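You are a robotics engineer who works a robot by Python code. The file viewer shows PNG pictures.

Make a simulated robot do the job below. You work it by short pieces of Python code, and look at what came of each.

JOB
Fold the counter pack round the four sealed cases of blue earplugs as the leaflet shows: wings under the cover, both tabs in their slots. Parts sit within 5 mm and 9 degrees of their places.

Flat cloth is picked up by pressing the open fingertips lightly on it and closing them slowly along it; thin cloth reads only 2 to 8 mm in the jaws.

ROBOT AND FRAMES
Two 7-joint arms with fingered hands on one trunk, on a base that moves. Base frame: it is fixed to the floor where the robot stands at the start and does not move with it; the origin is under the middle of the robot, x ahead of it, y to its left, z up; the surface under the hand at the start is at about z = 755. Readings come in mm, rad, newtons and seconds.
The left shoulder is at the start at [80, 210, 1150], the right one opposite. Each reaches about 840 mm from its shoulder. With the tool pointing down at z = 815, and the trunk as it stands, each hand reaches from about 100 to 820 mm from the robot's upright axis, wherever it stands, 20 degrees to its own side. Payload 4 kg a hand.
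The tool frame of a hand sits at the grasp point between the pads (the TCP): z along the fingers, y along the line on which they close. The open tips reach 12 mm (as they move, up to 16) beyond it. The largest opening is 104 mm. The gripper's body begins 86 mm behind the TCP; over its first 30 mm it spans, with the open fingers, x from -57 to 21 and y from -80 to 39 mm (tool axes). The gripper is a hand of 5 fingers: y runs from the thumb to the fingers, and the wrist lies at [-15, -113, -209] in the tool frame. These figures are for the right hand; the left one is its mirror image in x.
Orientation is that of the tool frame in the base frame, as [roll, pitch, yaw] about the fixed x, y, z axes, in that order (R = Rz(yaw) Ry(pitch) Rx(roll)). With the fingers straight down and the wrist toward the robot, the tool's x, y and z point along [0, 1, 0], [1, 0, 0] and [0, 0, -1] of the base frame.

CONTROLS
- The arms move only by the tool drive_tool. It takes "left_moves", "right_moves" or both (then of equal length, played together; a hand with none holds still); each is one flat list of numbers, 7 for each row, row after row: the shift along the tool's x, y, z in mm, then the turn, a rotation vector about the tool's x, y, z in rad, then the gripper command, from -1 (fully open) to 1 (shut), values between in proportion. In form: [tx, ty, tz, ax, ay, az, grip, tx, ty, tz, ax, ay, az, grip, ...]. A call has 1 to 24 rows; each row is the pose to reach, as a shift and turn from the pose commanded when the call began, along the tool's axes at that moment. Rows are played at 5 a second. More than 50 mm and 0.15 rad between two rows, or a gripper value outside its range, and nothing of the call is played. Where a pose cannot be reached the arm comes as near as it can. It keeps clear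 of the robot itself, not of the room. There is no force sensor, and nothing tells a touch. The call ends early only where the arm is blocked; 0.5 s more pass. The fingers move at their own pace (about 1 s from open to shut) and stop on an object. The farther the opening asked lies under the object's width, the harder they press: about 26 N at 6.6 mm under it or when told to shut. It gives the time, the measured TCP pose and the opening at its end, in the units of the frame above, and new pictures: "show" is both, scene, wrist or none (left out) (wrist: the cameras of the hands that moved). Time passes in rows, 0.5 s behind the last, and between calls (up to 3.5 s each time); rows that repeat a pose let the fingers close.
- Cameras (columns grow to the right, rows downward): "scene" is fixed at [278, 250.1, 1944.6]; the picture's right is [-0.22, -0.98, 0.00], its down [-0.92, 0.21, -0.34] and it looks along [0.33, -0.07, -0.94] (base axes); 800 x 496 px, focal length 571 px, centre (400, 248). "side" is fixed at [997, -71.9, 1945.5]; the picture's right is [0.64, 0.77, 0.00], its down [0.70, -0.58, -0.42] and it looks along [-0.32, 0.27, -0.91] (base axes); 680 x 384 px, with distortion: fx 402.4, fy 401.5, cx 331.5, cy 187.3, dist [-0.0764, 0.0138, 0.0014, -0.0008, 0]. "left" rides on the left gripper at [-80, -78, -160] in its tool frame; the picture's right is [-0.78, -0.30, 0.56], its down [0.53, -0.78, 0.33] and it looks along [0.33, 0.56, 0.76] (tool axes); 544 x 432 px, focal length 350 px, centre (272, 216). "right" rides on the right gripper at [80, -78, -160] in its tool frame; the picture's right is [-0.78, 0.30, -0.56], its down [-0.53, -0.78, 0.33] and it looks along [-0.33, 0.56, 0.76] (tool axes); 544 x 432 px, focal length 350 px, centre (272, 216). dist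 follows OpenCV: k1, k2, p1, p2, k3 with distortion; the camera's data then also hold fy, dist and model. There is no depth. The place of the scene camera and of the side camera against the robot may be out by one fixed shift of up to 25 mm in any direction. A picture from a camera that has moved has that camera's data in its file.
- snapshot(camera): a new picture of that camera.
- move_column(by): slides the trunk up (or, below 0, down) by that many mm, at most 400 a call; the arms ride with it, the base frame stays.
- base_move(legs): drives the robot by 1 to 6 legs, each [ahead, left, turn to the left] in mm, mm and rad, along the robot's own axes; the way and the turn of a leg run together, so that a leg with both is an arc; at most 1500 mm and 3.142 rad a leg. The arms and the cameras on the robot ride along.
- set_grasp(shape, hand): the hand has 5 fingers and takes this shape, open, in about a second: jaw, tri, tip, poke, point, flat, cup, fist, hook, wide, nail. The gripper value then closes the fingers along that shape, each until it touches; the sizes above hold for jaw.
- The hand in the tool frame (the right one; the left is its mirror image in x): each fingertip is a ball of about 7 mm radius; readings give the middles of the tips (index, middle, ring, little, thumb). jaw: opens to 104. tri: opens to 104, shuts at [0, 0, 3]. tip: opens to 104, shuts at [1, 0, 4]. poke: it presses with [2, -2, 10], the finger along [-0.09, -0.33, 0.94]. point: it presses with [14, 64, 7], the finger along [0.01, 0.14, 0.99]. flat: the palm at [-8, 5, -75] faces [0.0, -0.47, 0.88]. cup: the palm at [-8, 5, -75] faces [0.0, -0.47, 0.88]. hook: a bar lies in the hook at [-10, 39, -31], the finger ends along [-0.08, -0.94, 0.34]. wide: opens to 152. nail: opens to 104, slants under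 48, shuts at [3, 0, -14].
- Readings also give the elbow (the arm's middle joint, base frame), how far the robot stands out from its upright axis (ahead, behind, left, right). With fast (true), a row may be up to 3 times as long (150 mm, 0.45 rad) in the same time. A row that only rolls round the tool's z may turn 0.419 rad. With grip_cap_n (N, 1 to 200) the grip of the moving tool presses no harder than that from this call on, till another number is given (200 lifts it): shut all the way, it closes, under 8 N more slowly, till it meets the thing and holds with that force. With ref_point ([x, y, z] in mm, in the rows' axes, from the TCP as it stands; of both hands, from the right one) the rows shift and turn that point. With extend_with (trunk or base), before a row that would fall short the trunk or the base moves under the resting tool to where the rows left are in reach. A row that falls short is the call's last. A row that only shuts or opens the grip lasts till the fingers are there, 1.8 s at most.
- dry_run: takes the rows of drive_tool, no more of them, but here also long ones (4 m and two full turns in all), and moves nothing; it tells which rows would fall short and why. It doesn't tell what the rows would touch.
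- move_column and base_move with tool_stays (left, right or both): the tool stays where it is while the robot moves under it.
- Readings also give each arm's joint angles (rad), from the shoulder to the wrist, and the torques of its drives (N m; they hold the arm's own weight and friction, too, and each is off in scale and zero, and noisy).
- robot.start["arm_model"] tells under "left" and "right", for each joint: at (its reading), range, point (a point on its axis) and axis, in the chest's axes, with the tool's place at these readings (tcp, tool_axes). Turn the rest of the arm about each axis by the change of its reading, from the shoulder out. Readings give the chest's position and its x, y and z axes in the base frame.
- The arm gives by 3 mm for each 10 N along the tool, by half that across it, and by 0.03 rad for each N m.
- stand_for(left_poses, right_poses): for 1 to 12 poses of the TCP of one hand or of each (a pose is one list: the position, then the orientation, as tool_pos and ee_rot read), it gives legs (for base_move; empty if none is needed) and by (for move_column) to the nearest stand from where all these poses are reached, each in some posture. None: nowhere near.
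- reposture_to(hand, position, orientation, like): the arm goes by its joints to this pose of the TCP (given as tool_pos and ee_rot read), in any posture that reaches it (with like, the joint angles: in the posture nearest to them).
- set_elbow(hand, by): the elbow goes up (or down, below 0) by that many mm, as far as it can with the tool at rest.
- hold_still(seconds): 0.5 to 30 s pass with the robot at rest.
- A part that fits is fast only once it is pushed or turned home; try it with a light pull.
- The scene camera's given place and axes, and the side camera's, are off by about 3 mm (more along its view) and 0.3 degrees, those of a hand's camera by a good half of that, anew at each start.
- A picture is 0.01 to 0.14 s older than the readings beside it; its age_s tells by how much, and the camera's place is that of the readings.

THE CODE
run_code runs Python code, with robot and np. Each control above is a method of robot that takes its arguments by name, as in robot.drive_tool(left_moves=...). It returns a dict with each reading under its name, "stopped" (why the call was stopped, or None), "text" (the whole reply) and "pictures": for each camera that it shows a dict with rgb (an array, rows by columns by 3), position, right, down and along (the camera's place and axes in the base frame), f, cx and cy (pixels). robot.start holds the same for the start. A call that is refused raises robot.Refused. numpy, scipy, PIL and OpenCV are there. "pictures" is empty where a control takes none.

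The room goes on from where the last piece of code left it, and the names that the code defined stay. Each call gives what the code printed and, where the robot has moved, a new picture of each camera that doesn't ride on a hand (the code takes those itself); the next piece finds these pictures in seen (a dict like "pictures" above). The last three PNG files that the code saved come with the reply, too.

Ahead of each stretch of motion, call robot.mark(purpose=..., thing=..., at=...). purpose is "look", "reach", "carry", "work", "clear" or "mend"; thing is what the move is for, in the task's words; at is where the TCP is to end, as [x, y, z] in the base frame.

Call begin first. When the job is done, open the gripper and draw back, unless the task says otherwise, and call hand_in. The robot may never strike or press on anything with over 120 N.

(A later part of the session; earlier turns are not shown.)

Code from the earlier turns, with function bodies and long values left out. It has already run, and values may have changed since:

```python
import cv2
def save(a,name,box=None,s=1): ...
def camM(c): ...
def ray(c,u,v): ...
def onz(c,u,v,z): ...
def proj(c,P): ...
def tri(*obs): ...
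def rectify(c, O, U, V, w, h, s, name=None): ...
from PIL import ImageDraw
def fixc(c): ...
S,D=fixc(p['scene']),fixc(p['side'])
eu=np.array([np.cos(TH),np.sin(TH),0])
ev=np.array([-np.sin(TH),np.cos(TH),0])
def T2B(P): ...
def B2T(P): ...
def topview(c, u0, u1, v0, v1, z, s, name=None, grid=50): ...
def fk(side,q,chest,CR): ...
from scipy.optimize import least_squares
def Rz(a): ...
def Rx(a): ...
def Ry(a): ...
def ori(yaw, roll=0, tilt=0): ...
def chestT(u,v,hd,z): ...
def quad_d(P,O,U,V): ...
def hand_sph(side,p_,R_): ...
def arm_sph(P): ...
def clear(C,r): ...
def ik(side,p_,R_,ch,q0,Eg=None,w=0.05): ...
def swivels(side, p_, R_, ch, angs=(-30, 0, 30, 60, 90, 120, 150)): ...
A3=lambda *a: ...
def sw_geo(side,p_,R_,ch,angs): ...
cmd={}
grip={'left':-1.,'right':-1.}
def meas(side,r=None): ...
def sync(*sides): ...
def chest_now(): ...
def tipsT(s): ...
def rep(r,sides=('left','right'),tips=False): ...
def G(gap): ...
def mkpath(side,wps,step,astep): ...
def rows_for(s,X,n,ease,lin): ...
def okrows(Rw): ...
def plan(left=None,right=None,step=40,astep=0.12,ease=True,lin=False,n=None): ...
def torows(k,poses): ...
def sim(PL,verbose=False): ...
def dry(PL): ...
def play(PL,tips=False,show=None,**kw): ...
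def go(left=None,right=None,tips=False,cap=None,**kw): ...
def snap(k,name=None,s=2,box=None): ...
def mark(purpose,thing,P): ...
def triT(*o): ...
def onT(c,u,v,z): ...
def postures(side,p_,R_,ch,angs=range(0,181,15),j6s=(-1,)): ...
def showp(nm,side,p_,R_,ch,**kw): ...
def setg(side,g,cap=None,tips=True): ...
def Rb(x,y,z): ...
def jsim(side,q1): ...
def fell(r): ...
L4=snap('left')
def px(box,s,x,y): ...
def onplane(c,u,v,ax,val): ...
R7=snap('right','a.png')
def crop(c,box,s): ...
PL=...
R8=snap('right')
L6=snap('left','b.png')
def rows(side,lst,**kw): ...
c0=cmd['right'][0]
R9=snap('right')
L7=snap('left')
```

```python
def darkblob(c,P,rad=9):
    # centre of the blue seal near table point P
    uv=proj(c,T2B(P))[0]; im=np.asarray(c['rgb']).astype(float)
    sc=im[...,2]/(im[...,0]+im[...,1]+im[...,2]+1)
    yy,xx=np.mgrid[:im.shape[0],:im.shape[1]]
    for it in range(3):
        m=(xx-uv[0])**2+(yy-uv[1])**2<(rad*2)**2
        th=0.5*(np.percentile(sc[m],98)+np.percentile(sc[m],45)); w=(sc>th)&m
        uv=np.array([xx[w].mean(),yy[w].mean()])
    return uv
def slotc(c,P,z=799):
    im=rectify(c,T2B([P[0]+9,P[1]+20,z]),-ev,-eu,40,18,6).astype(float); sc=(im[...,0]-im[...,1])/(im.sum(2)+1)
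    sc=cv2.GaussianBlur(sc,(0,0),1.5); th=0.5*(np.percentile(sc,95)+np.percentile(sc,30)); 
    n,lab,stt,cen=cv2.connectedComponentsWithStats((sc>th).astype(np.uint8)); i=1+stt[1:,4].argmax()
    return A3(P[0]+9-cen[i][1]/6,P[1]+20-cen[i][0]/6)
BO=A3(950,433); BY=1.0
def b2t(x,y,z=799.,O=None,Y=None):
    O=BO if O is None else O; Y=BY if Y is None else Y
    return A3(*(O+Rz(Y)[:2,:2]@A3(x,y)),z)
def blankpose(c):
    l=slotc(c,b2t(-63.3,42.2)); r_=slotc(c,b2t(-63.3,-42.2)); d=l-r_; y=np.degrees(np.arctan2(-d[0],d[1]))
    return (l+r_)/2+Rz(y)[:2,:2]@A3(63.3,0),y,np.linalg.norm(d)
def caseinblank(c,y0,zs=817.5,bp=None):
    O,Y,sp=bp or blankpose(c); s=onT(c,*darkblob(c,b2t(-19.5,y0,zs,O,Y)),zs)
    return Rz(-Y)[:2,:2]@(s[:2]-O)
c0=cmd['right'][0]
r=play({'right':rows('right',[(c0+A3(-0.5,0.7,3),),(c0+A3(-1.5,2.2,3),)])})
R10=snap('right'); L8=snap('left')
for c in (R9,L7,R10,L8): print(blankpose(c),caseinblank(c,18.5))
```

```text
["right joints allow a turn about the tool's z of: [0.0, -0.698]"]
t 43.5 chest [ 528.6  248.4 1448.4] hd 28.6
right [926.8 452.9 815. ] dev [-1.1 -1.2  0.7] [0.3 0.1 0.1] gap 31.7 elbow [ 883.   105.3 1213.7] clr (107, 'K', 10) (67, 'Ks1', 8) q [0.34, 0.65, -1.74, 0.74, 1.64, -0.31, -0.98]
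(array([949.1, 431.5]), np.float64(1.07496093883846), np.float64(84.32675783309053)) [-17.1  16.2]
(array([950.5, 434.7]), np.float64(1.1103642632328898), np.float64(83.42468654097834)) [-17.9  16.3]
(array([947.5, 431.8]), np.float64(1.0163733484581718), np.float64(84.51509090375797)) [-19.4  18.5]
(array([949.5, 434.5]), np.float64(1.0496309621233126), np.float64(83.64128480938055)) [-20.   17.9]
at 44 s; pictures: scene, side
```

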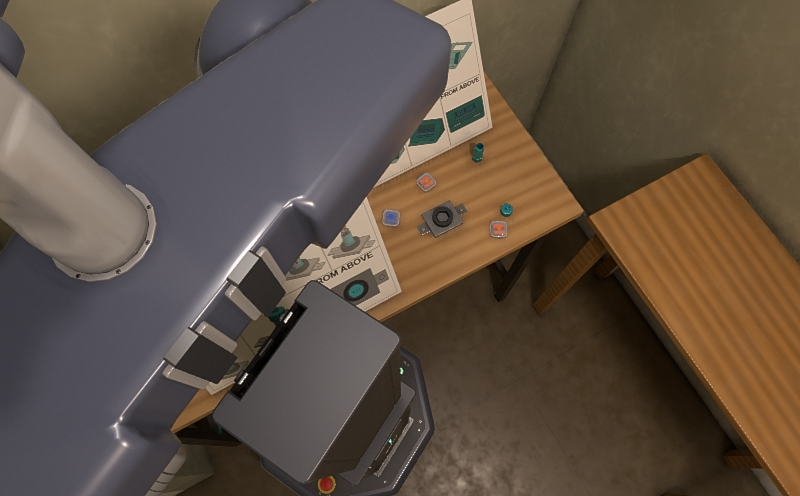

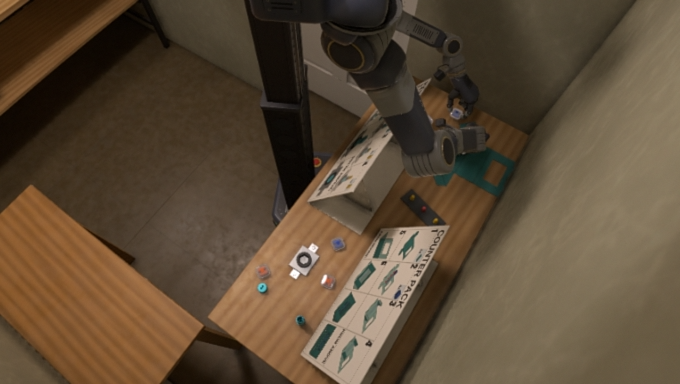

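```python
ch=chest_now()
Ac=onT(S,*proj(S,T2B([781,-49.5,805]))[0],817); print(Ac)
showp('A58','right',A3(777,-48,811),ori(58),ch,angs=range(-120,121,20))
showp('A148','right',A3(777,-48,811),ori(148),ch,angs=range(-120,121,20))
showp('A-32','right',A3(777,-48,811),ori(-32,-20),ch,angs=range(-120,121,20))
for yaw,rl in ((58,0),(148,0)):
    PL=plan(right=[((927,450,860),None,G(48),25),((915,330,960),ori(91)),((870,130,1000),ori(0.5*(91+yaw))),((790,-40,940),ori(yaw,rl)),((777,-48,811),ori(yaw,rl))]); sim(PL); dry(PL)
```

```text
[776.4 -47.3 817. ]
A58 hand (49, 'C', 7)
   sw -120 [1.36, 0.91, 2.54, 1.05, -1.39, -1.13, 2.93] E [ 867.2  -78.4 1277.2] (101, 'K')
   sw -120 [-1.78, -0.91, -0.6, 1.05, -1.39, -1.13, 2.93] E [ 867.2  -78.4 1277.2] (101, 'K')
   sw -60 [0.8, 0.45, 1.95, 1.05, -0.42, -1.58, -3.0] E [ 834.6   78.8 1181.7] (17, 'K')
   sw -40 [0.71, 0.35, 1.84, 1.05, -0.23, -1.62, -2.9] E [ 806.8   98.  1168.3] (5, 'K')
   sw 0 [-0.63, -0.01, 2.57, 1.05, 0.4, -1.59, -2.55] E [ 693.3  117.6 1148.3] (27, 'K')
   sw 0 [1.87, 0.01, 0.08, 1.05, 0.39, -1.59, -2.56] E [ 695.9  117.9 1148.3] (26, 'K')
   sw 20 [0.16, -0.18, 1.48, 1.05, 0.69, -1.5, -2.41] E [ 639.7  102.  1153.5] (52, 'K')
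   sw 40 [0.04, -0.35, 1.3, 1.05, 0.98, -1.37, -2.29] E [ 592.7   70.9 1168.4] (76, 'K')
   sw 60 [-0.11, -0.51, 1.13, 1.05, 1.26, -1.22, -2.21] E [ 560.3   28.2 1191.4] (96, 'K')
   sw 80 [-0.27, -0.66, 0.96, 1.05, 1.55, -1.04, -2.18] E [ 546.4  -21.  1219.5] (107, 'K')
   sw 100 [-0.43, -0.8, 0.78, 1.05, 1.86, -0.87, -2.2] E [ 552.7  -70.7 1249.4] (114, 'K')
   sw 120 [-0.61, -0.91, 0.6, 1.05, 2.25, -0.71, -2.32] E [ 578.4 -115.  1277.5] (114, 'K')
A148 hand (38, 'C', 0)
   sw -120 [0.76, 0.91, 2.52, 1.01, -2.01, -0.92, 2.5] E [ 939.5   48.9 1277.5] (40, 'C')
   sw -100 [0.59, 0.8, 2.32, 1.01, -1.68, -1.08, 2.45] E [ 922.9   95.  1249.2] (40, 'C')
   sw -80 [0.44, 0.67, 2.13, 1.01, -1.37, -1.25, 2.46] E [ 890.2  130.  1219.2] (40, 'C')
   sw -60 [0.3, 0.52, 1.94, 1.01, -1.08, -1.41, 2.51] E [ 845.3  149.6 1190.9] (40, 'C')
   sw -40 [0.2, 0.35, 1.72, 1.01, -0.79, -1.54, 2.62] E [ 793.8  151.6 1168. ] (26, 'K')
   sw -20 [0.2, 0.18, 1.42, 1.01, -0.48, -1.64, 2.75] E [ 741.7  135.7 1153. ] (-1, 'K')
   sw 0 [1.32, 0.06, -0.0, 1.01, -0.16, -1.69, 2.91] E [ 695.4  103.8 1147.8] (-19, 'K')
   sw 40 [-0.73, -0.4, 1.35, 1.01, 0.58, -1.61, -3.0] E [ 638.7   -5.4 1173.8] (27, 'K')
   sw 60 [-0.81, -0.52, 1.2, 1.01, 0.8, -1.54, -2.91] E [ 639.3  -42.4 1191.1] (40, 'C')
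   sw 80 [-0.94, -0.67, 1.01, 1.01, 1.09, -1.4, -2.81] E [ 655.8  -88.4 1219.3] (40, 'C')
   sw 100 [-1.09, -0.8, 0.82, 1.01, 1.39, -1.24, -2.75] E [ 688.3 -123.4 1249.3] (40, 'C')
   sw 120 [1.87, 0.92, -2.53, 1.01, 1.71, -1.06, -2.75] E [ 736.4 -144.  1279.3] (40, 'C')
   sw 120 [-1.26, -0.91, 0.62, 1.01, 1.69, -1.07, -2.75] E [ 733.  -143.3 1277.5] (40, 'C')
A-32 hand (-8, 'K', 8)
   sw -120 [-1.41, -0.83, -0.44, 1.17, -0.81, -1.22, -2.67] E [ 783.8 -114.9 1258.4] (64, 'K')
   sw -100 [1.46, 0.72, 2.57, 1.17, -0.53, -1.35, -2.49] E [ 827.1  -65.  1234.1] (58, 'K')
   sw -100 [1.46, 0.72, 2.57, 1.17, -0.53, -1.35, -2.49] E [ 827.1  -65.  1234.1] (58, 'K')
   sw -80 [1.24, 0.62, 2.48, 1.17, -0.3, -1.42, -2.34] E [ 844.6  -15.9 1213.9] (31, 'K')
   sw -80 [1.24, 0.62, 2.48, 1.17, -0.3, -1.42, -2.34] E [ 844.6  -15.9 1213.9] (31, 'K')
   sw -60 [0.96, 0.5, 2.43, 1.17, -0.04, -1.46, -2.14] E [ 844.2   43.5 1192.3] (8, 'K')
   sw -40 [0.61, 0.37, 2.45, 1.17, 0.23, -1.44, -1.95] E [ 822.3  100.1 1174.8] (8, 'K')
   sw -20 [0.27, 0.29, 2.57, 1.17, 0.42, -1.39, -1.82] E [ 794.7  135.2 1165.8] (11, 'K')
   sw 20 [-1.68, 0.29, -2.57, 1.17, 1.05, -1.07, -1.44] E [ 648.6  191.4 1165.8] (59, 'K')
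   sw 20 [1.63, -0.26, 0.5, 1.17, 0.98, -1.11, -1.48] E [ 665.4  191.7 1163.5] (57, 'K')
   sw 40 [-1.87, 0.33, -2.49, 1.17, 1.14, -1.0, -1.41] E [ 625.5  189.1 1170.1] (63, 'K')
   sw 40 [1.12, -0.38, 0.69, 1.17, 1.22, -0.94, -1.37] E [ 603.7  183.7 1175. ] (64, 'K')
   sw 60 [0.77, -0.5, 0.71, 1.17, 1.48, -0.75, -1.32] E [ 549.6  156.  1192.6] (64, 'K')
   sw 80 [0.49, -0.62, 0.66, 1.17, 1.79, -0.56, -1.34] E [ 509.7  112.  1214.2] (64, 'K')
   sw 100 [0.24, -0.73, 0.56, 1.17, 2.24, -0.39, -1.52] E [ 488.7   56.9 1237.1] (64, 'K')
   sw 120 [0.04, -0.81, 0.46, 1.17, 2.86, -0.3, -1.92] E [ 487.6    7.2 1255.3] (64, 'K')
sim right 22 rows arm (55, 'C', 13, 19) hand (16, 'K', 4, 14) err 148.0 elbow [ 722.9  -81.7 1211.4] [1.87, 0.61, -2.49, 0.03, 2.86, -1.37, -2.62]
every row is in reach
right fingertips at the last pose, as now bent (base frame): [[764.0, 179.0, 804.0], [766.0, 156.0, 866.0], [782.0, 149.0, 873.0], [793.0, 145.0, 879.0], [751.0, 135.0, 805.0]]
sim right 22 rows arm (40, 'C', 13, 21) hand (14, 'K', 6, 15) err 5.4 elbow [ 742.6 -145.1 1282.5] [1.85, 0.93, -2.56, 1.01, 1.75, -1.04, -2.75]
every row is in reach
right fingertips at the last pose, as now bent (base frame): [[742.0, 167.0, 804.0], [764.0, 168.0, 866.0], [771.0, 184.0, 873.0], [775.0, 195.0, 879.0], [786.0, 154.0, 805.0]]
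at 44 s; pictures: scene, side
```

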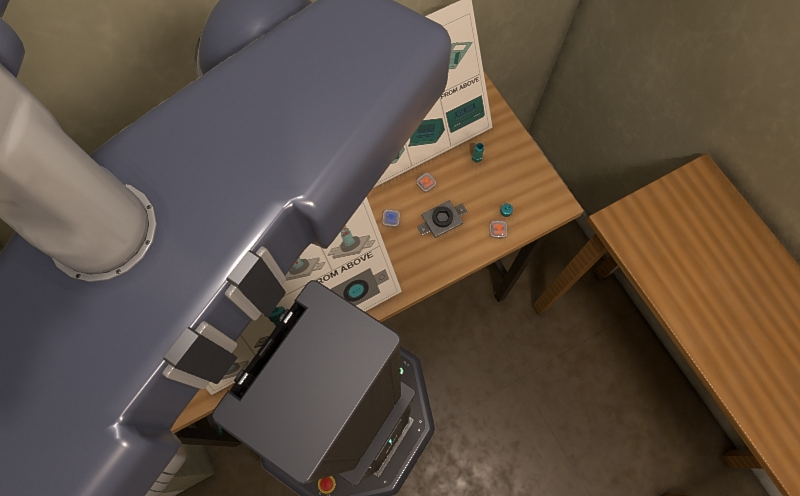

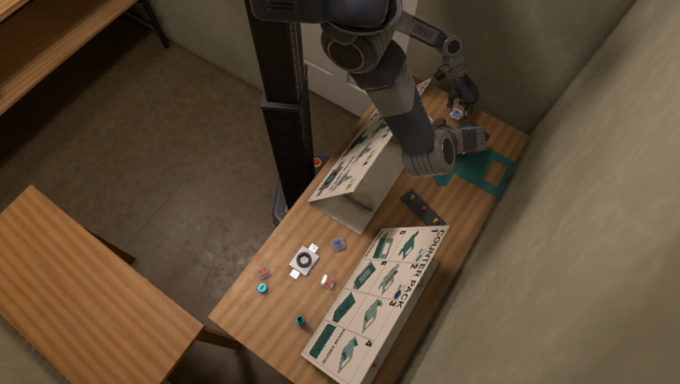

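```python
def merge(**kw):
    # each: (delay, poses); pads with holds
    n=max(d+len(v) for d,v in kw.values()); out={}
    for k,(d,v) in kw.items():
        h=[(cmd[k][0],cmd[k][1],grip[k])]*d+list(v); out[k]=h+[h[-1]]*(n-len(h))
    return out
c0=cmd['right'][0]
op=rows('right',[(None,None,G(46)),(None,)]); grip['right']=G(46)
pr=op+plan(right=[(c0+A3(0,-1,35),None,None,18),((915,370,920),None,G(56)),((890,240,990),ori(88))])['right']
grip['right']=G(30)
pl=plan(left=[((900,510,836),ori(1,10),None,25),((929.3,493.5,822),ori(1,10),None,14)])['left']
PL=merge(right=(0,pr),left=(5,pl)); sim(PL); dry(PL)
mark('carry','blue earplug case',(929,490,813))
r=play(PL,tips=True)
L9=snap('left','a.png'); R11=snap('right','c.png')
topview(L9,850,1000,380,560,799,6,'b.png',10)
print(blankpose(L9),caseinblank(L9,18.5),caseinblank(L9,59,817+cmd['left'][0][2]-812))
```

```text
sim right 12 rows arm (108, 'K', 10, 0) hand (42, 'K', 8, 6) err 0.1 elbow [ 863.1 -130.2 1351.7] [1.4, 1.19, -2.4, 1.88, 1.13, -0.37, -0.4]
sim left 12 rows arm (43, 'K', 11, 9) hand (31, 'K', 8, 5) err 0.0 elbow [ 555.2  462.3 1153.6] [-0.51, 0.26, 0.37, 0.82, 0.5, -0.55, -0.66]
every row is in reach
left fingertips at the last pose, as now bent (base frame): [[784.0, 732.0, 818.0], [755.0, 744.0, 878.0], [749.0, 759.0, 882.0], [743.0, 771.0, 885.0], [741.0, 720.0, 819.0]]
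right fingertips at the last pose, as now bent (base frame): [[787.0, 486.0, 985.0], [799.0, 467.0, 1047.0], [816.0, 469.0, 1054.0], [828.0, 471.0, 1060.0], [798.0, 441.0, 986.0]]
["left joints allow a turn about the tool's z of: [0.873, 0.0]", "right joints allow a turn about the tool's z of: [0.524, 0.0]"]
t 47.8 chest [ 529.7  246.4 1449.9] hd 28.6
right [887.8 235.5 986.8] dev [-2.2 -4.5 -3.2] [ 0.1 -0.2 -0.2] gap 54.6 elbow [ 873.4 -126.7 1361.9] clr (131, 'C', 13) (70, 'K', 8) q [1.37, 1.23, -2.45, 1.88, 1.04, -0.3, -0.29]
   tips tool [[-0.2, 34.4, 4.1], [-8.7, -4.0, -48.9], [-25.0, -6.9, -56.0], [-36.4, -8.6, -62.3], [-0.2, -36.6, 2.5]] 
   tips T [[889.3, 269.9, 982.8], [896.2, 231.1, 1035.7], [912.4, 227.5, 1042.9], [923.7, 225.4, 1049.2], [886.7, 198.9, 984.2]]
left [930.1 493.9 821.9] dev [ 0.8  0.4 -0.1] [-0.3 -0.  -0.1] gap 31.1 elbow [ 557.2  465.5 1154.8] clr (43, 'K', 11) (72, 'K', 0) q [-0.5, 0.26, 0.35, 0.81, 0.53, -0.54, -0.68]
   tips tool [[-0.4, 21.3, 3.7], [9.0, -2.4, -58.7], [24.3, -3.8, -65.7], [37.2, -6.8, -70.6], [1.0, -23.4, 3.0]] 
   tips T [[951.4, 493.1, 818.3], [927.4, 513.1, 878.1], [925.7, 529.4, 882.2], [922.5, 542.9, 884.7], [906.7, 494.0, 818.8]]
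(array([949.5, 428.6]), np.float64(0.1802535620297104), np.float64(90.04024094899185)) [-20.1  22.1] [-18.4  65.2]
at 48 s; pictures: scene, side, a.png, c.png, b.png
```

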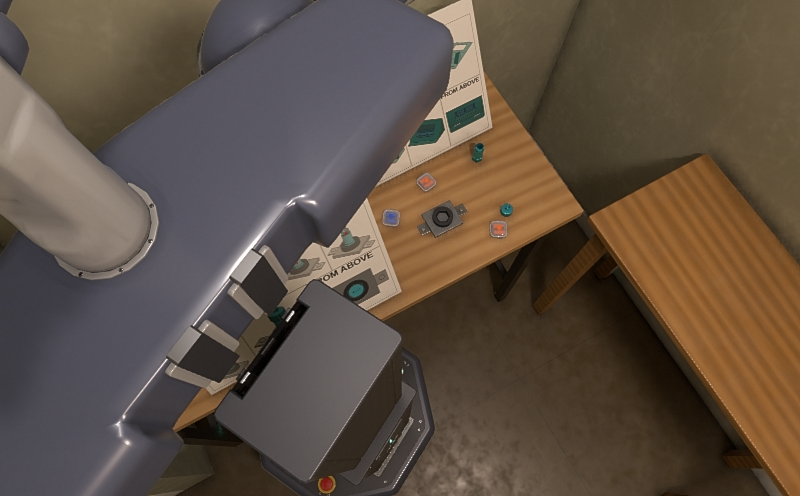

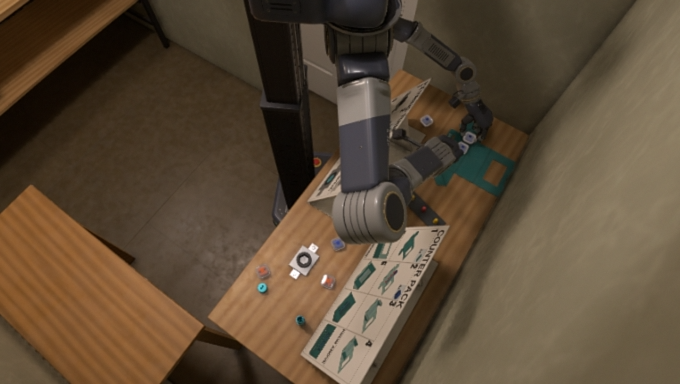

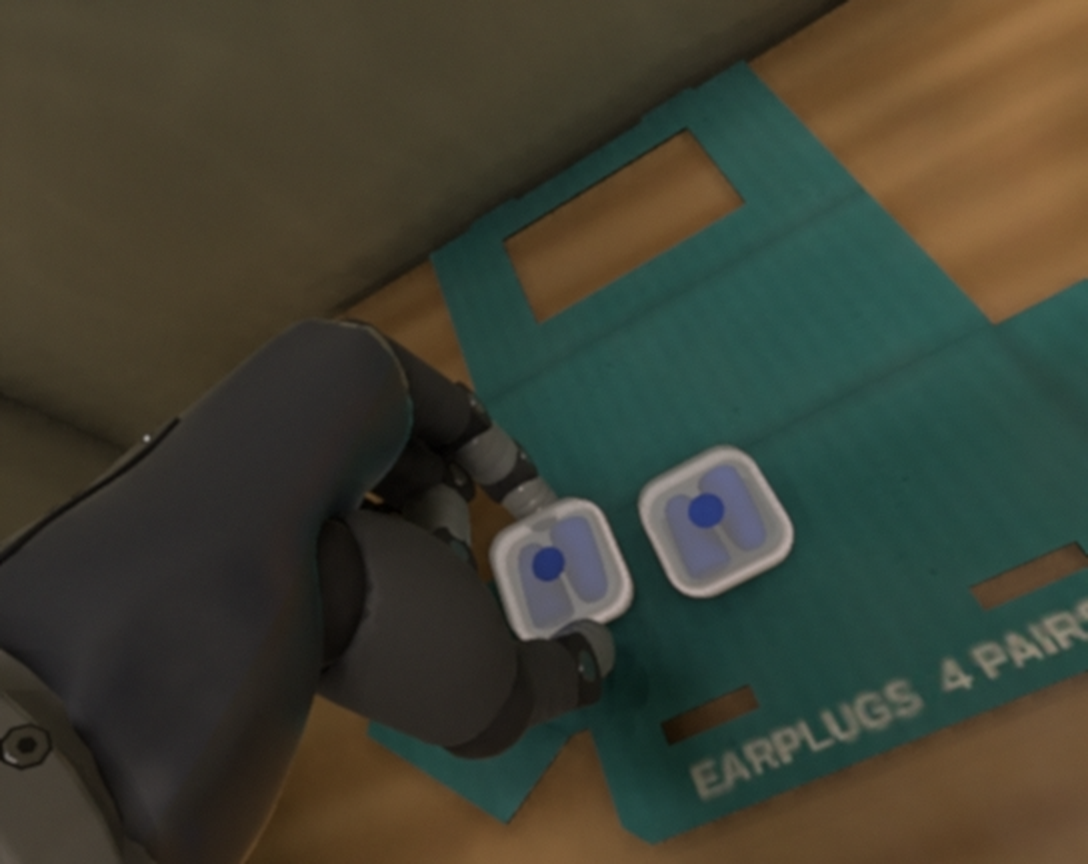

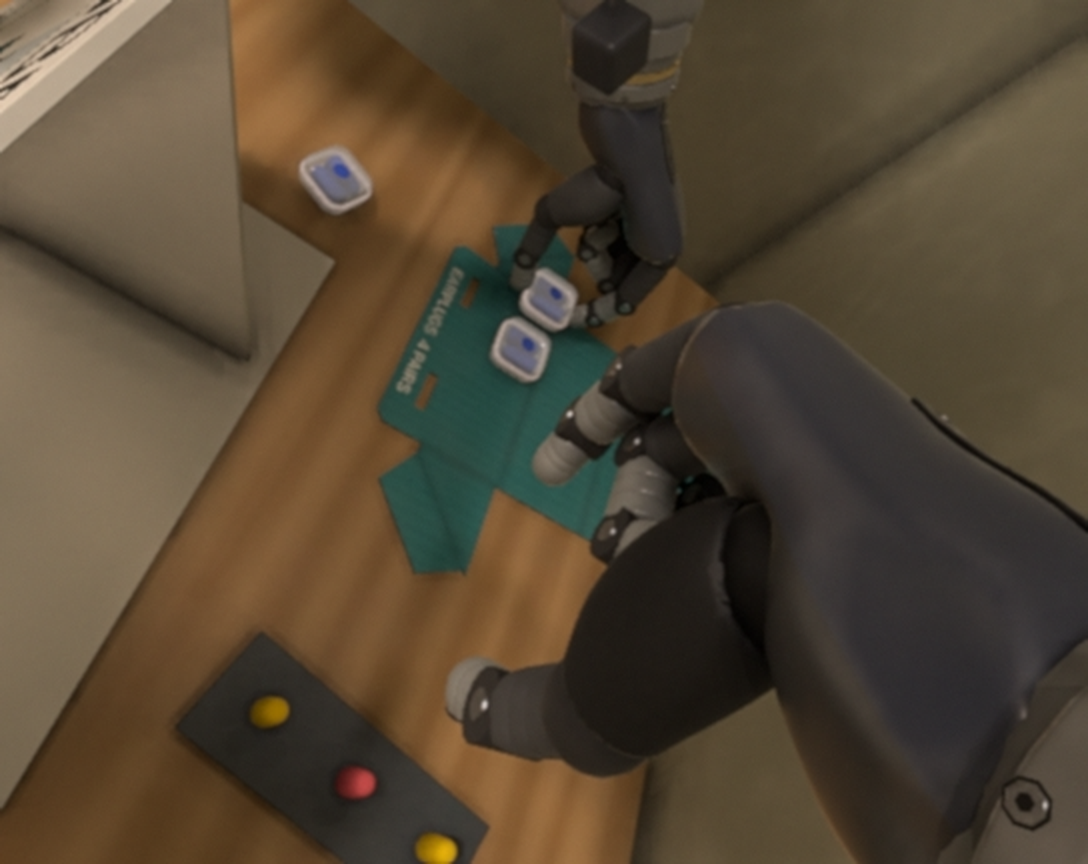

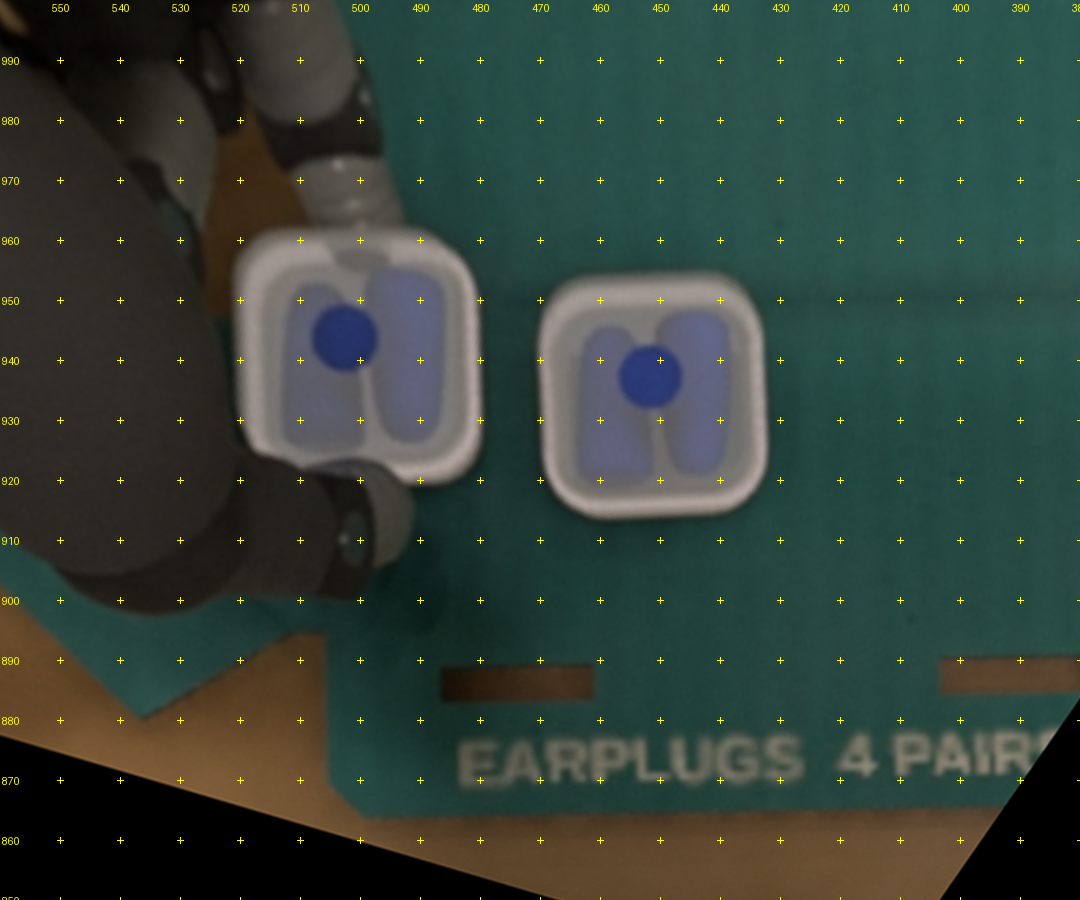

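```python
c0=cmd['left'][0]
r=play({'left':rows('left',[(c0+A3(-0.7,-3,-3),),(c0+A3(-1.2,-5.5,-6),),(c0+A3(-1.3,-6.2,-8),),(c0+A3(-1.3,-6.2,-9),)])},tips=True)
L10=snap('left')
topview(L10,850,1000,380,560,799,6,'b.png',10)
def bp1(c,side=1):
    s=slotc(c,b2t(-63.3,42.2*side)); return s-Rz(BY)[:2,:2]@A3(-63.3,42.2*side),BY,0
bp=bp1(L10,-1); print(bp,caseinblank(L10,18.5,bp=bp),caseinblank(L10,55.5,bp=bp))
```

```text
["left joints allow a turn about the tool's z of: [0.873, 0.0]"]
t 49.1 chest [ 529.4  246.3 1449.9] hd 28.6
left [929.6 488.4 812.6] dev [ 1.6  1.1 -0.4] [-0.2 -0.1 -0. ] gap 32.2 elbow [ 556.1  461.9 1157.7] clr (39, 'K', 11) (69, 'K', 0) q [-0.5, 0.27, 0.35, 0.78, 0.54, -0.51, -0.69]
   tips tool [[-0.4, 21.3, 3.7], [9.0, -2.4, -58.7], [24.3, -3.8, -65.7], [37.2, -6.8, -70.6], [1.4, -22.1, 2.1]] 
   tips T [[950.9, 487.7, 809.1], [926.7, 507.6, 868.8], [925.0, 523.9, 872.9], [921.8, 537.4, 875.5], [907.5, 489.0, 810.2]]
(array([949.4, 435.3]), 1.0, 0) [-20.5  16.9] [-18.6  55.5]
at 49 s; pictures: scene, side, b.png
```

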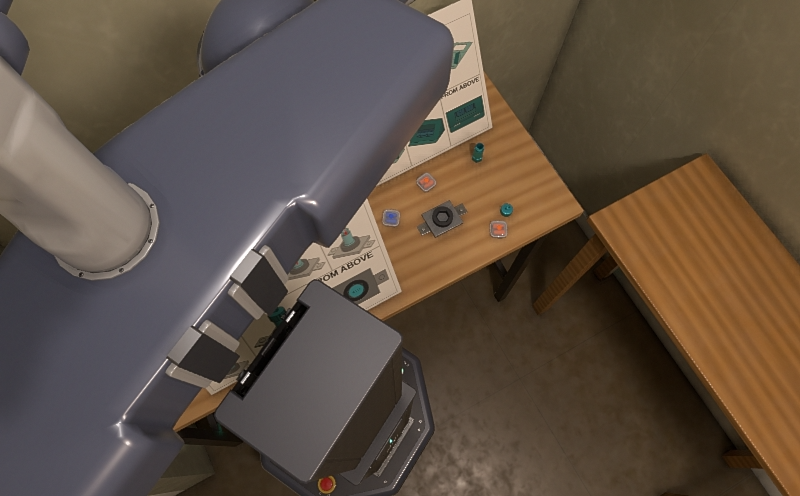

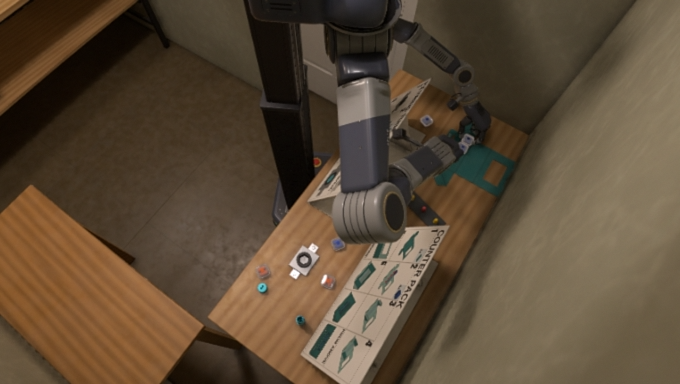

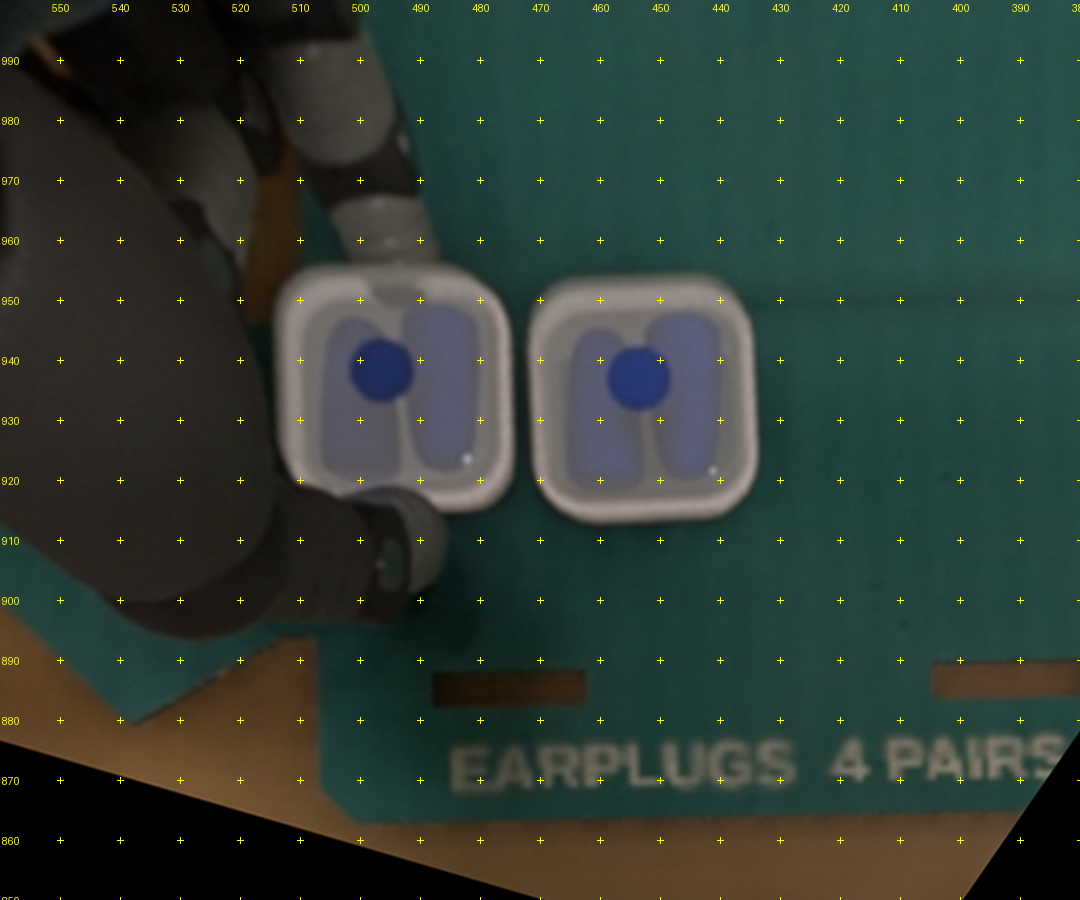

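```python
Dc=onT(L6,468.3,375.7,817); print(Dc)
topview(L6,750,810,450,510,810,10,'b.png',10)
c0=cmd['left'][0]+A3(-1,-1,-0.5)
op=rows('left',[(c0,),(None,None,G(46)),(None,),(None,)])
sv=cmd['left'],grip['left']; cmd['left']=(c0,cmd['left'][1]); grip['left']=G(46)
pl=op+plan(left=[(c0+A3(0,6,32),None,None,16),((850,505,865),ori(-10,18),G(54)),((Dc[0],Dc[1]+8,850),ori(-23,24),G(54),25)])['left']
cmd['left'],grip['left']=sv
PL={'left':pl}; sim(PL); dry(PL)
mark('clear','blue earplug case',(Dc[0],Dc[1]+8,850))
r=play(PL)
L11=snap('left','a.png')
R12=snap('right','c.png')
```

```text
[781.1 481.  817. ]
sim left 12 rows arm (27, 'wallL', 13, 10) hand (22, 'K', 8, 7) err 0.0 elbow [ 492.5  458.2 1149.7] [-0.33, 0.04, 0.48, 1.08, 0.8, -1.22, -1.24]
every row is in reach
left fingertips at the last pose, as now bent (base frame): [[643.0, 677.0, 846.0], [623.0, 714.0, 900.0], [624.0, 731.0, 900.0], [623.0, 744.0, 899.0], [600.0, 684.0, 847.0]]
["left joints allow a turn about the tool's z of: [1.222, -3.316]"]
t 52.7 chest [ 529.3  246.8 1449.9] hd 28.6
left [780.3 489.7 850.1] dev [-0.7  0.7  0.1] [0.1 0.2 0.2] gap 53.7 elbow [ 490.2  459.5 1149. ] clr (29, 'wallL', 13) (27, 'wallL', 0) q [-0.3, 0.03, 0.44, 1.09, 0.8, -1.22, -1.23]
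at 53 s; pictures: scene, side, b.png, a.png, c.png
```

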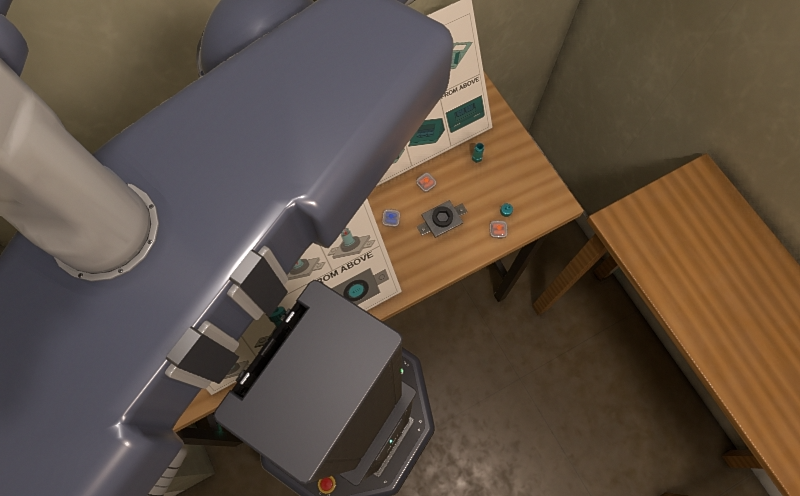

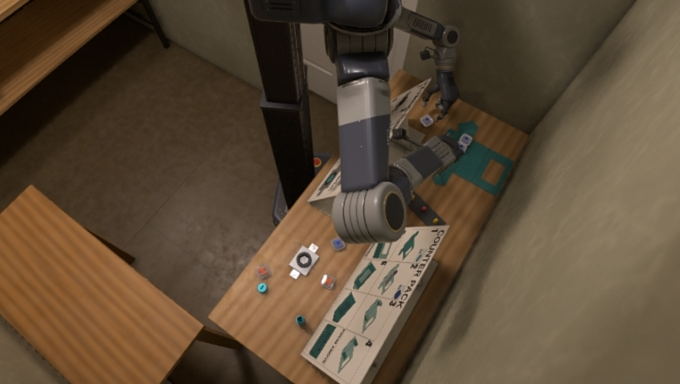

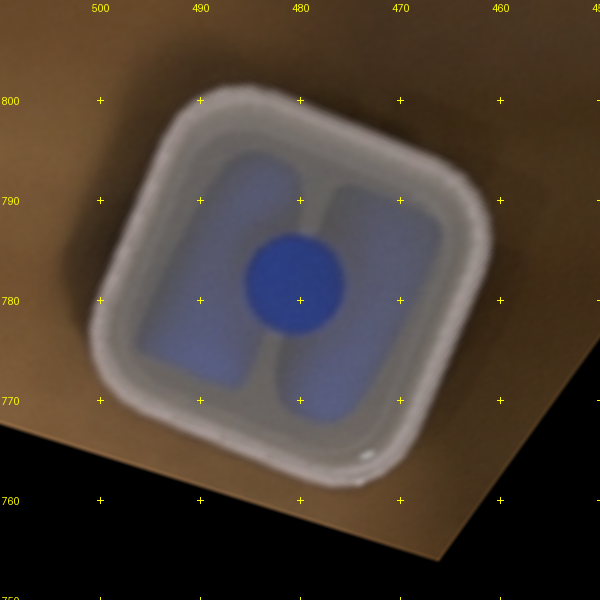

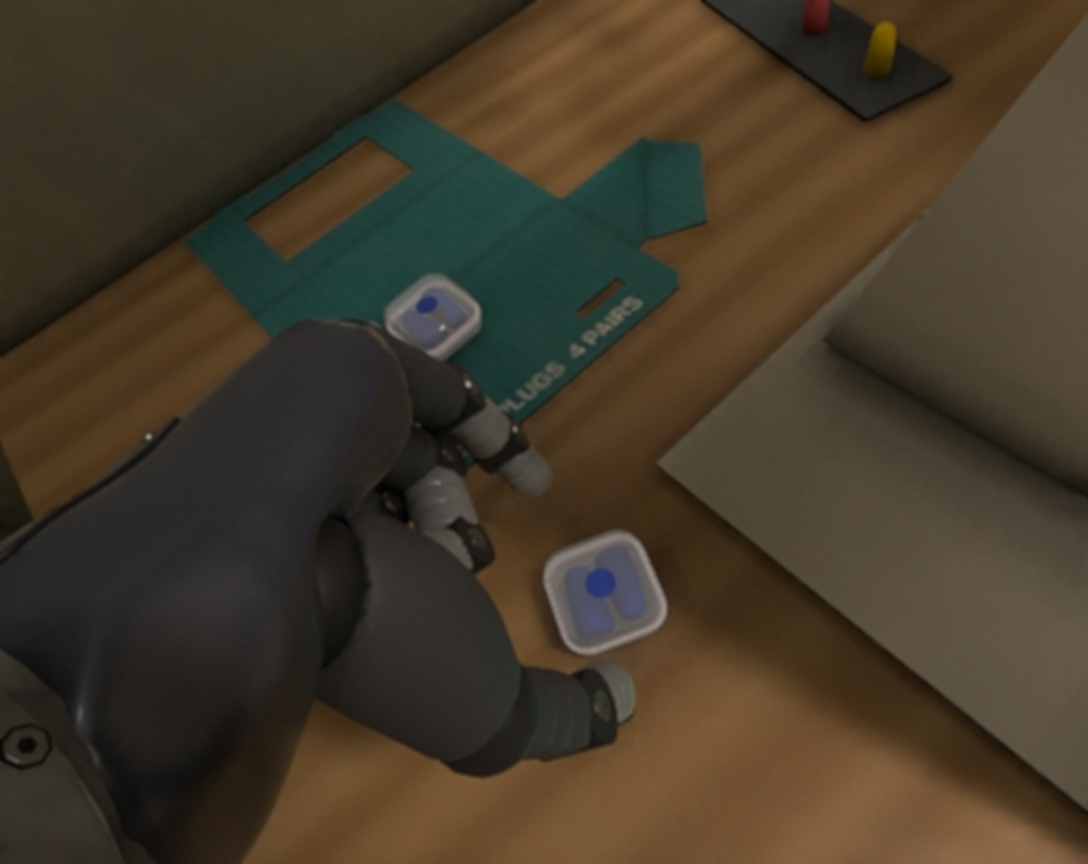

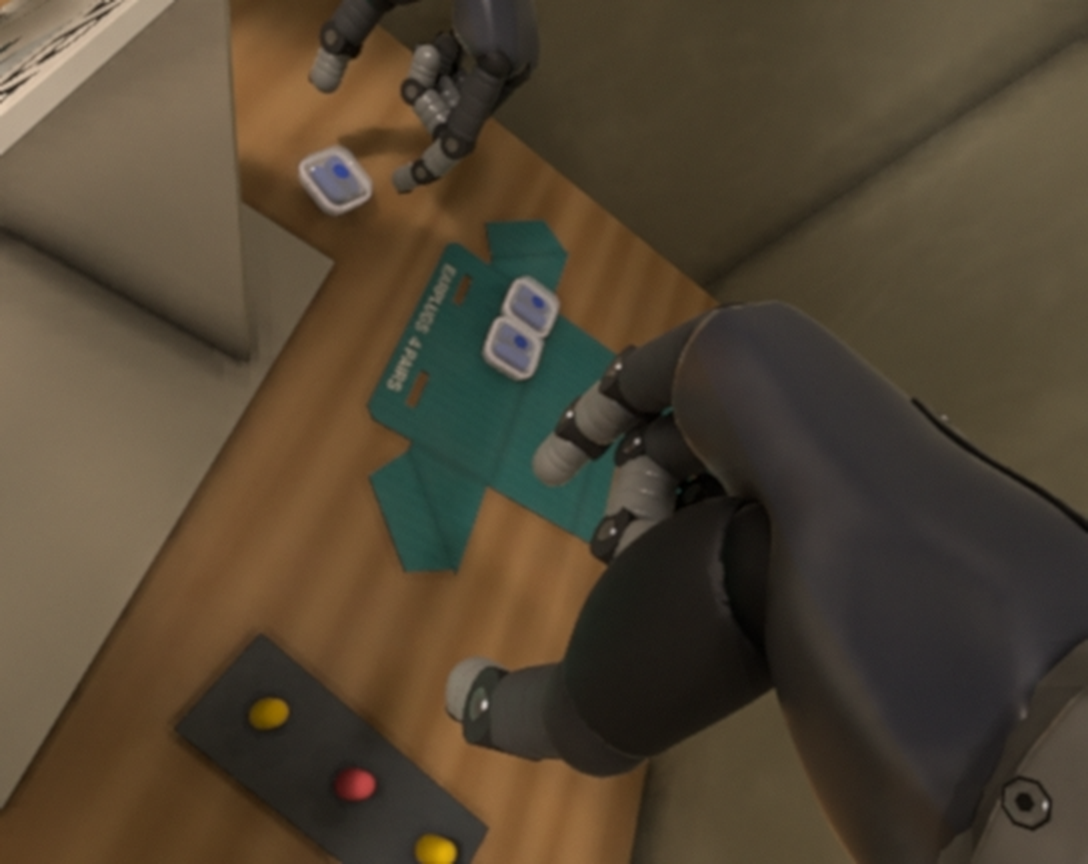

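```python
HALF=[(-85.2,0),(-85.2,68.5),(-79,74.6),(-53.8,74.6),(-53.8,80),(-68,106),(-29.5,144.5),(-5,131.5),(-1.3,133),(-1.3,74.8),(152,74.8),(152,55),(155.3,54),(155.3,30.5),(152,29.5),(152,0)]
OUT=np.array(HALF+[(x,-y) for x,y in HALF[::-1]][1:])
WIN=np.array([(85,43.2),(136,43.2),(136,-43.2),(85,-43.2),(85,43.2)])
SL=[np.array([(-66.4,s*29.2),(-66.4,s*55.2),(-60.2,s*55.2),(-60.2,s*29.2),(-66.4,s*29.2)]) for s in (1,-1)]
from scipy.ndimage import map_coordinates
from matplotlib.path import Path as MP
def greenness(c):
    im=np.asarray(c['rgb']).astype(float); return cv2.GaussianBlur((im[...,1]-im[...,0])/(im[...,1]+im[...,0]+4),(0,0),0.7)
def fitblank(c,O,Y,z=799.,polys=None,sel=None,rng=(7,3,1.5)):
    g=greenness(c); P=[];N=[]
    for pl,sgn in polys or [(OUT,1),(WIN,-1),(SL[0],-1),(SL[1],-1)]:
        path=MP(pl)
        for a,b in zip(pl[:-1],pl[1:]):
            l=np.linalg.norm(b-a)
            if l<12: continue
            n=A3(-(b-a)[1],(b-a)[0])/l
            if path.contains_point((a+b)/2+n*0.5)==(sgn>0): n=-n
            for t in np.arange(3,l-2.9,3): P.append(a+(b-a)*t/l);N.append(n)
    P,N=np.array(P),np.array(N)
    if sel is not None: m=sel(P); P,N=P[m],N[m]
    O=np.array(O,float)
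    for R_ in rng:
        ts=np.linspace(-R_-1.5,R_+1.5,41); Q=(P[:,None]+N[:,None]*ts[None,:,None]).reshape(-1,2)@Rz(Y)[:2,:2].T+O
        uv=proj(c,T2B(np.c_[Q,np.full(len(Q),z)])); v=map_coordinates(g,[uv[:,1],uv[:,0]],order=1,cval=np.nan).reshape(len(P),-1)
        gr=-np.gradient(v,axis=1); ok=np.isfinite(v).all(1); gr[~ok]=0; i=gr.argmax(1)
        ok&=(np.nanmax(v,1)>0.15)&(np.nanmin(v,1)<-0.09)
        w=np.clip(gr-0.5*gr.max(1,keepdims=True),0,None); d=(w*ts).sum(1)/(w.sum(1)+1e-9)
        A=np.c_[N,N[:,1]*P[:,0]-N[:,0]*P[:,1]][ok]
        s=least_squares(lambda x:A@x-d[ok],np.zeros(3),loss='cauchy',f_scale=0.7); x=s.x
        O=O+Rz(Y)[:2,:2]@x[:2]; Y=Y+np.degrees(x[2])
    return O,Y,(int(ok.sum()),round(float(np.median(np.abs(s.fun))),2))
def drawblank(im,O,Y,u1,v1,s,polys=None):
    d=ImageDraw.Draw(im)
    for pl in polys or [OUT,WIN]+SL:
        Q=pl@Rz(Y)[:2,:2].T+O; d.line([((v1-q[1])*s,(u1-q[0])*s) for q in Q],fill=(255,0,255))
    return im
import warnings; warnings.filterwarnings('ignore')
for nm,c,O0 in (('R7',R7,BO),('L9',L9,BO),('R11',R11,BO),('L11',L11,BO-A3(6,0)),('R12',R12,BO-A3(6,0))):
    bp=fitblank(c,O0,1.0); print(nm,bp,caseinblank(c,18.5,bp=bp))
bpR=bp; print(caseinblank(R12,55.5,bp=bp))
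bpL=fitblank(L11,BO-A3(6,0),1.0)
drawblank(topview(R12,840,1120,270,600,799,4,None,20),*bpR[:2],1120,600,4).save('a.png')
drawblank(topview(L11,840,1120,270,600,799,4,None,20),*bpL[:2],1120,600,4).save('b.png')
```

```text
Traceback (most recent call last):
  File "code39", line 7, in <module>
    from matplotlib.path import Path as MP
ModuleNotFoundError: No module named 'matplotlib'
at 53 s; pictures: none, as the robot has not moved
```

```python
def greenness(c):
    im=np.asarray(c['rgb']).astype(float); return cv2.GaussianBlur((im[...,1]-im[...,0])/(im[...,1]+im[...,0]+4),(0,0),0.7)
def fitblank(c,O,Y,z=799.,polys=None,sel=None,rng=(7,3,1.5)):
    g=greenness(c); P=[];N=[]
    for pl,sgn in polys or [(OUT,1),(WIN,-1),(SL[0],-1),(SL[1],-1)]:
        for a,b in zip(pl[:-1],pl[1:]):
            l=np.linalg.norm(b-a)
            if l<12: continue
            n=A3(-(b-a)[1],(b-a)[0])/l
            if (cv2.pointPolygonTest(pl.astype(np.float32),tuple(map(float,(a+b)/2+n*0.5)),False)>0)==(sgn>0): n=-n
            for t in np.arange(3,l-2.9,3): P.append(a+(b-a)*t/l);N.append(n)
    P,N=np.array(P),np.array(N)
    if sel is not None: m=sel(P); P,N=P[m],N[m]
    O=np.array(O,float)
    for R_ in rng:
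        ts=np.linspace(-R_-1.5,R_+1.5,41); Q=(P[:,None]+N[:,None]*ts[None,:,None]).reshape(-1,2)@Rz(Y)[:2,:2].T+O
        uv=proj(c,T2B(np.c_[Q,np.full(len(Q),z)])); v=map_coordinates(g,[uv[:,1],uv[:,0]],order=1,cval=np.nan).reshape(len(P),-1)
        gr=-np.gradient(v,axis=1); ok=np.isfinite(v).all(1); gr[~ok]=0; v[~ok]=0
        ok&=(v.max(1)>0.15)&(v.min(1)<-0.09)
        w=np.clip(gr-0.5*gr.max(1,keepdims=True),0,None); d=(w*ts).sum(1)/(w.sum(1)+1e-9)
        A=np.c_[N,N[:,1]*P[:,0]-N[:,0]*P[:,1]][ok]
        s=least_squares(lambda x:A@x-d[ok],np.zeros(3),loss='cauchy',f_scale=0.7); x=s.x
        O=O+Rz(Y)[:2,:2]@x[:2]; Y=Y+np.degrees(x[2])
    return O,round(float(Y),2),(int(ok.sum()),round(float(np.median(np.abs(s.fun))),2))
def drawblank(im,O,Y,u1,v1,s,polys=None):
    d=ImageDraw.Draw(im)
    for pl in polys or [OUT,WIN]+SL:
        Q=pl@Rz(Y)[:2,:2].T+O; d.line([((v1-q[1])*s,(u1-q[0])*s) for q in Q],fill=(255,0,255))
    return im
import warnings; warnings.filterwarnings('ignore')
for nm,c,O0 in (('R7',R7,BO),('L9',L9,BO),('R11',R11,BO),('L11',L11,BO-A3(6,0)),('R12',R12,BO-A3(6,0))):
    bp=fitblank(c,O0,1.0); print(nm,bp,caseinblank(c,18.5,bp=bp))
bpR=bp; print(caseinblank(R12,55.5,bp=bp))
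bpL=fitblank(L11,BO-A3(6,0),1.0)
drawblank(topview(R12,840,1120,270,600,799,4,None,20),*bpR[:2],1120,600,4).save('a.png')
drawblank(topview(L11,840,1120,270,600,799,4,None,20),*bpL[:2],1120,600,4).save('b.png')
```

```text
R7 (array([949.3, 431.5]), 0.9, (179, 0.13)) [-18.   14.2]
L9 (array([949.8, 433.5]), 1.06, (261, 0.45)) [-20.2  17.4]
R11 (array([947.8, 432.6]), 0.9, (184, 0.29)) [-19.7  16.3]
L11 (array([943. , 434.8]), 0.83, (227, 0.41)) [-21.1  16.1]
R12 (array([942. , 431.4]), 1.12, (210, 0.24)) [-19.6  17.3]
[-18.3  54.5]
at 53 s; pictures: a.png, b.png
```

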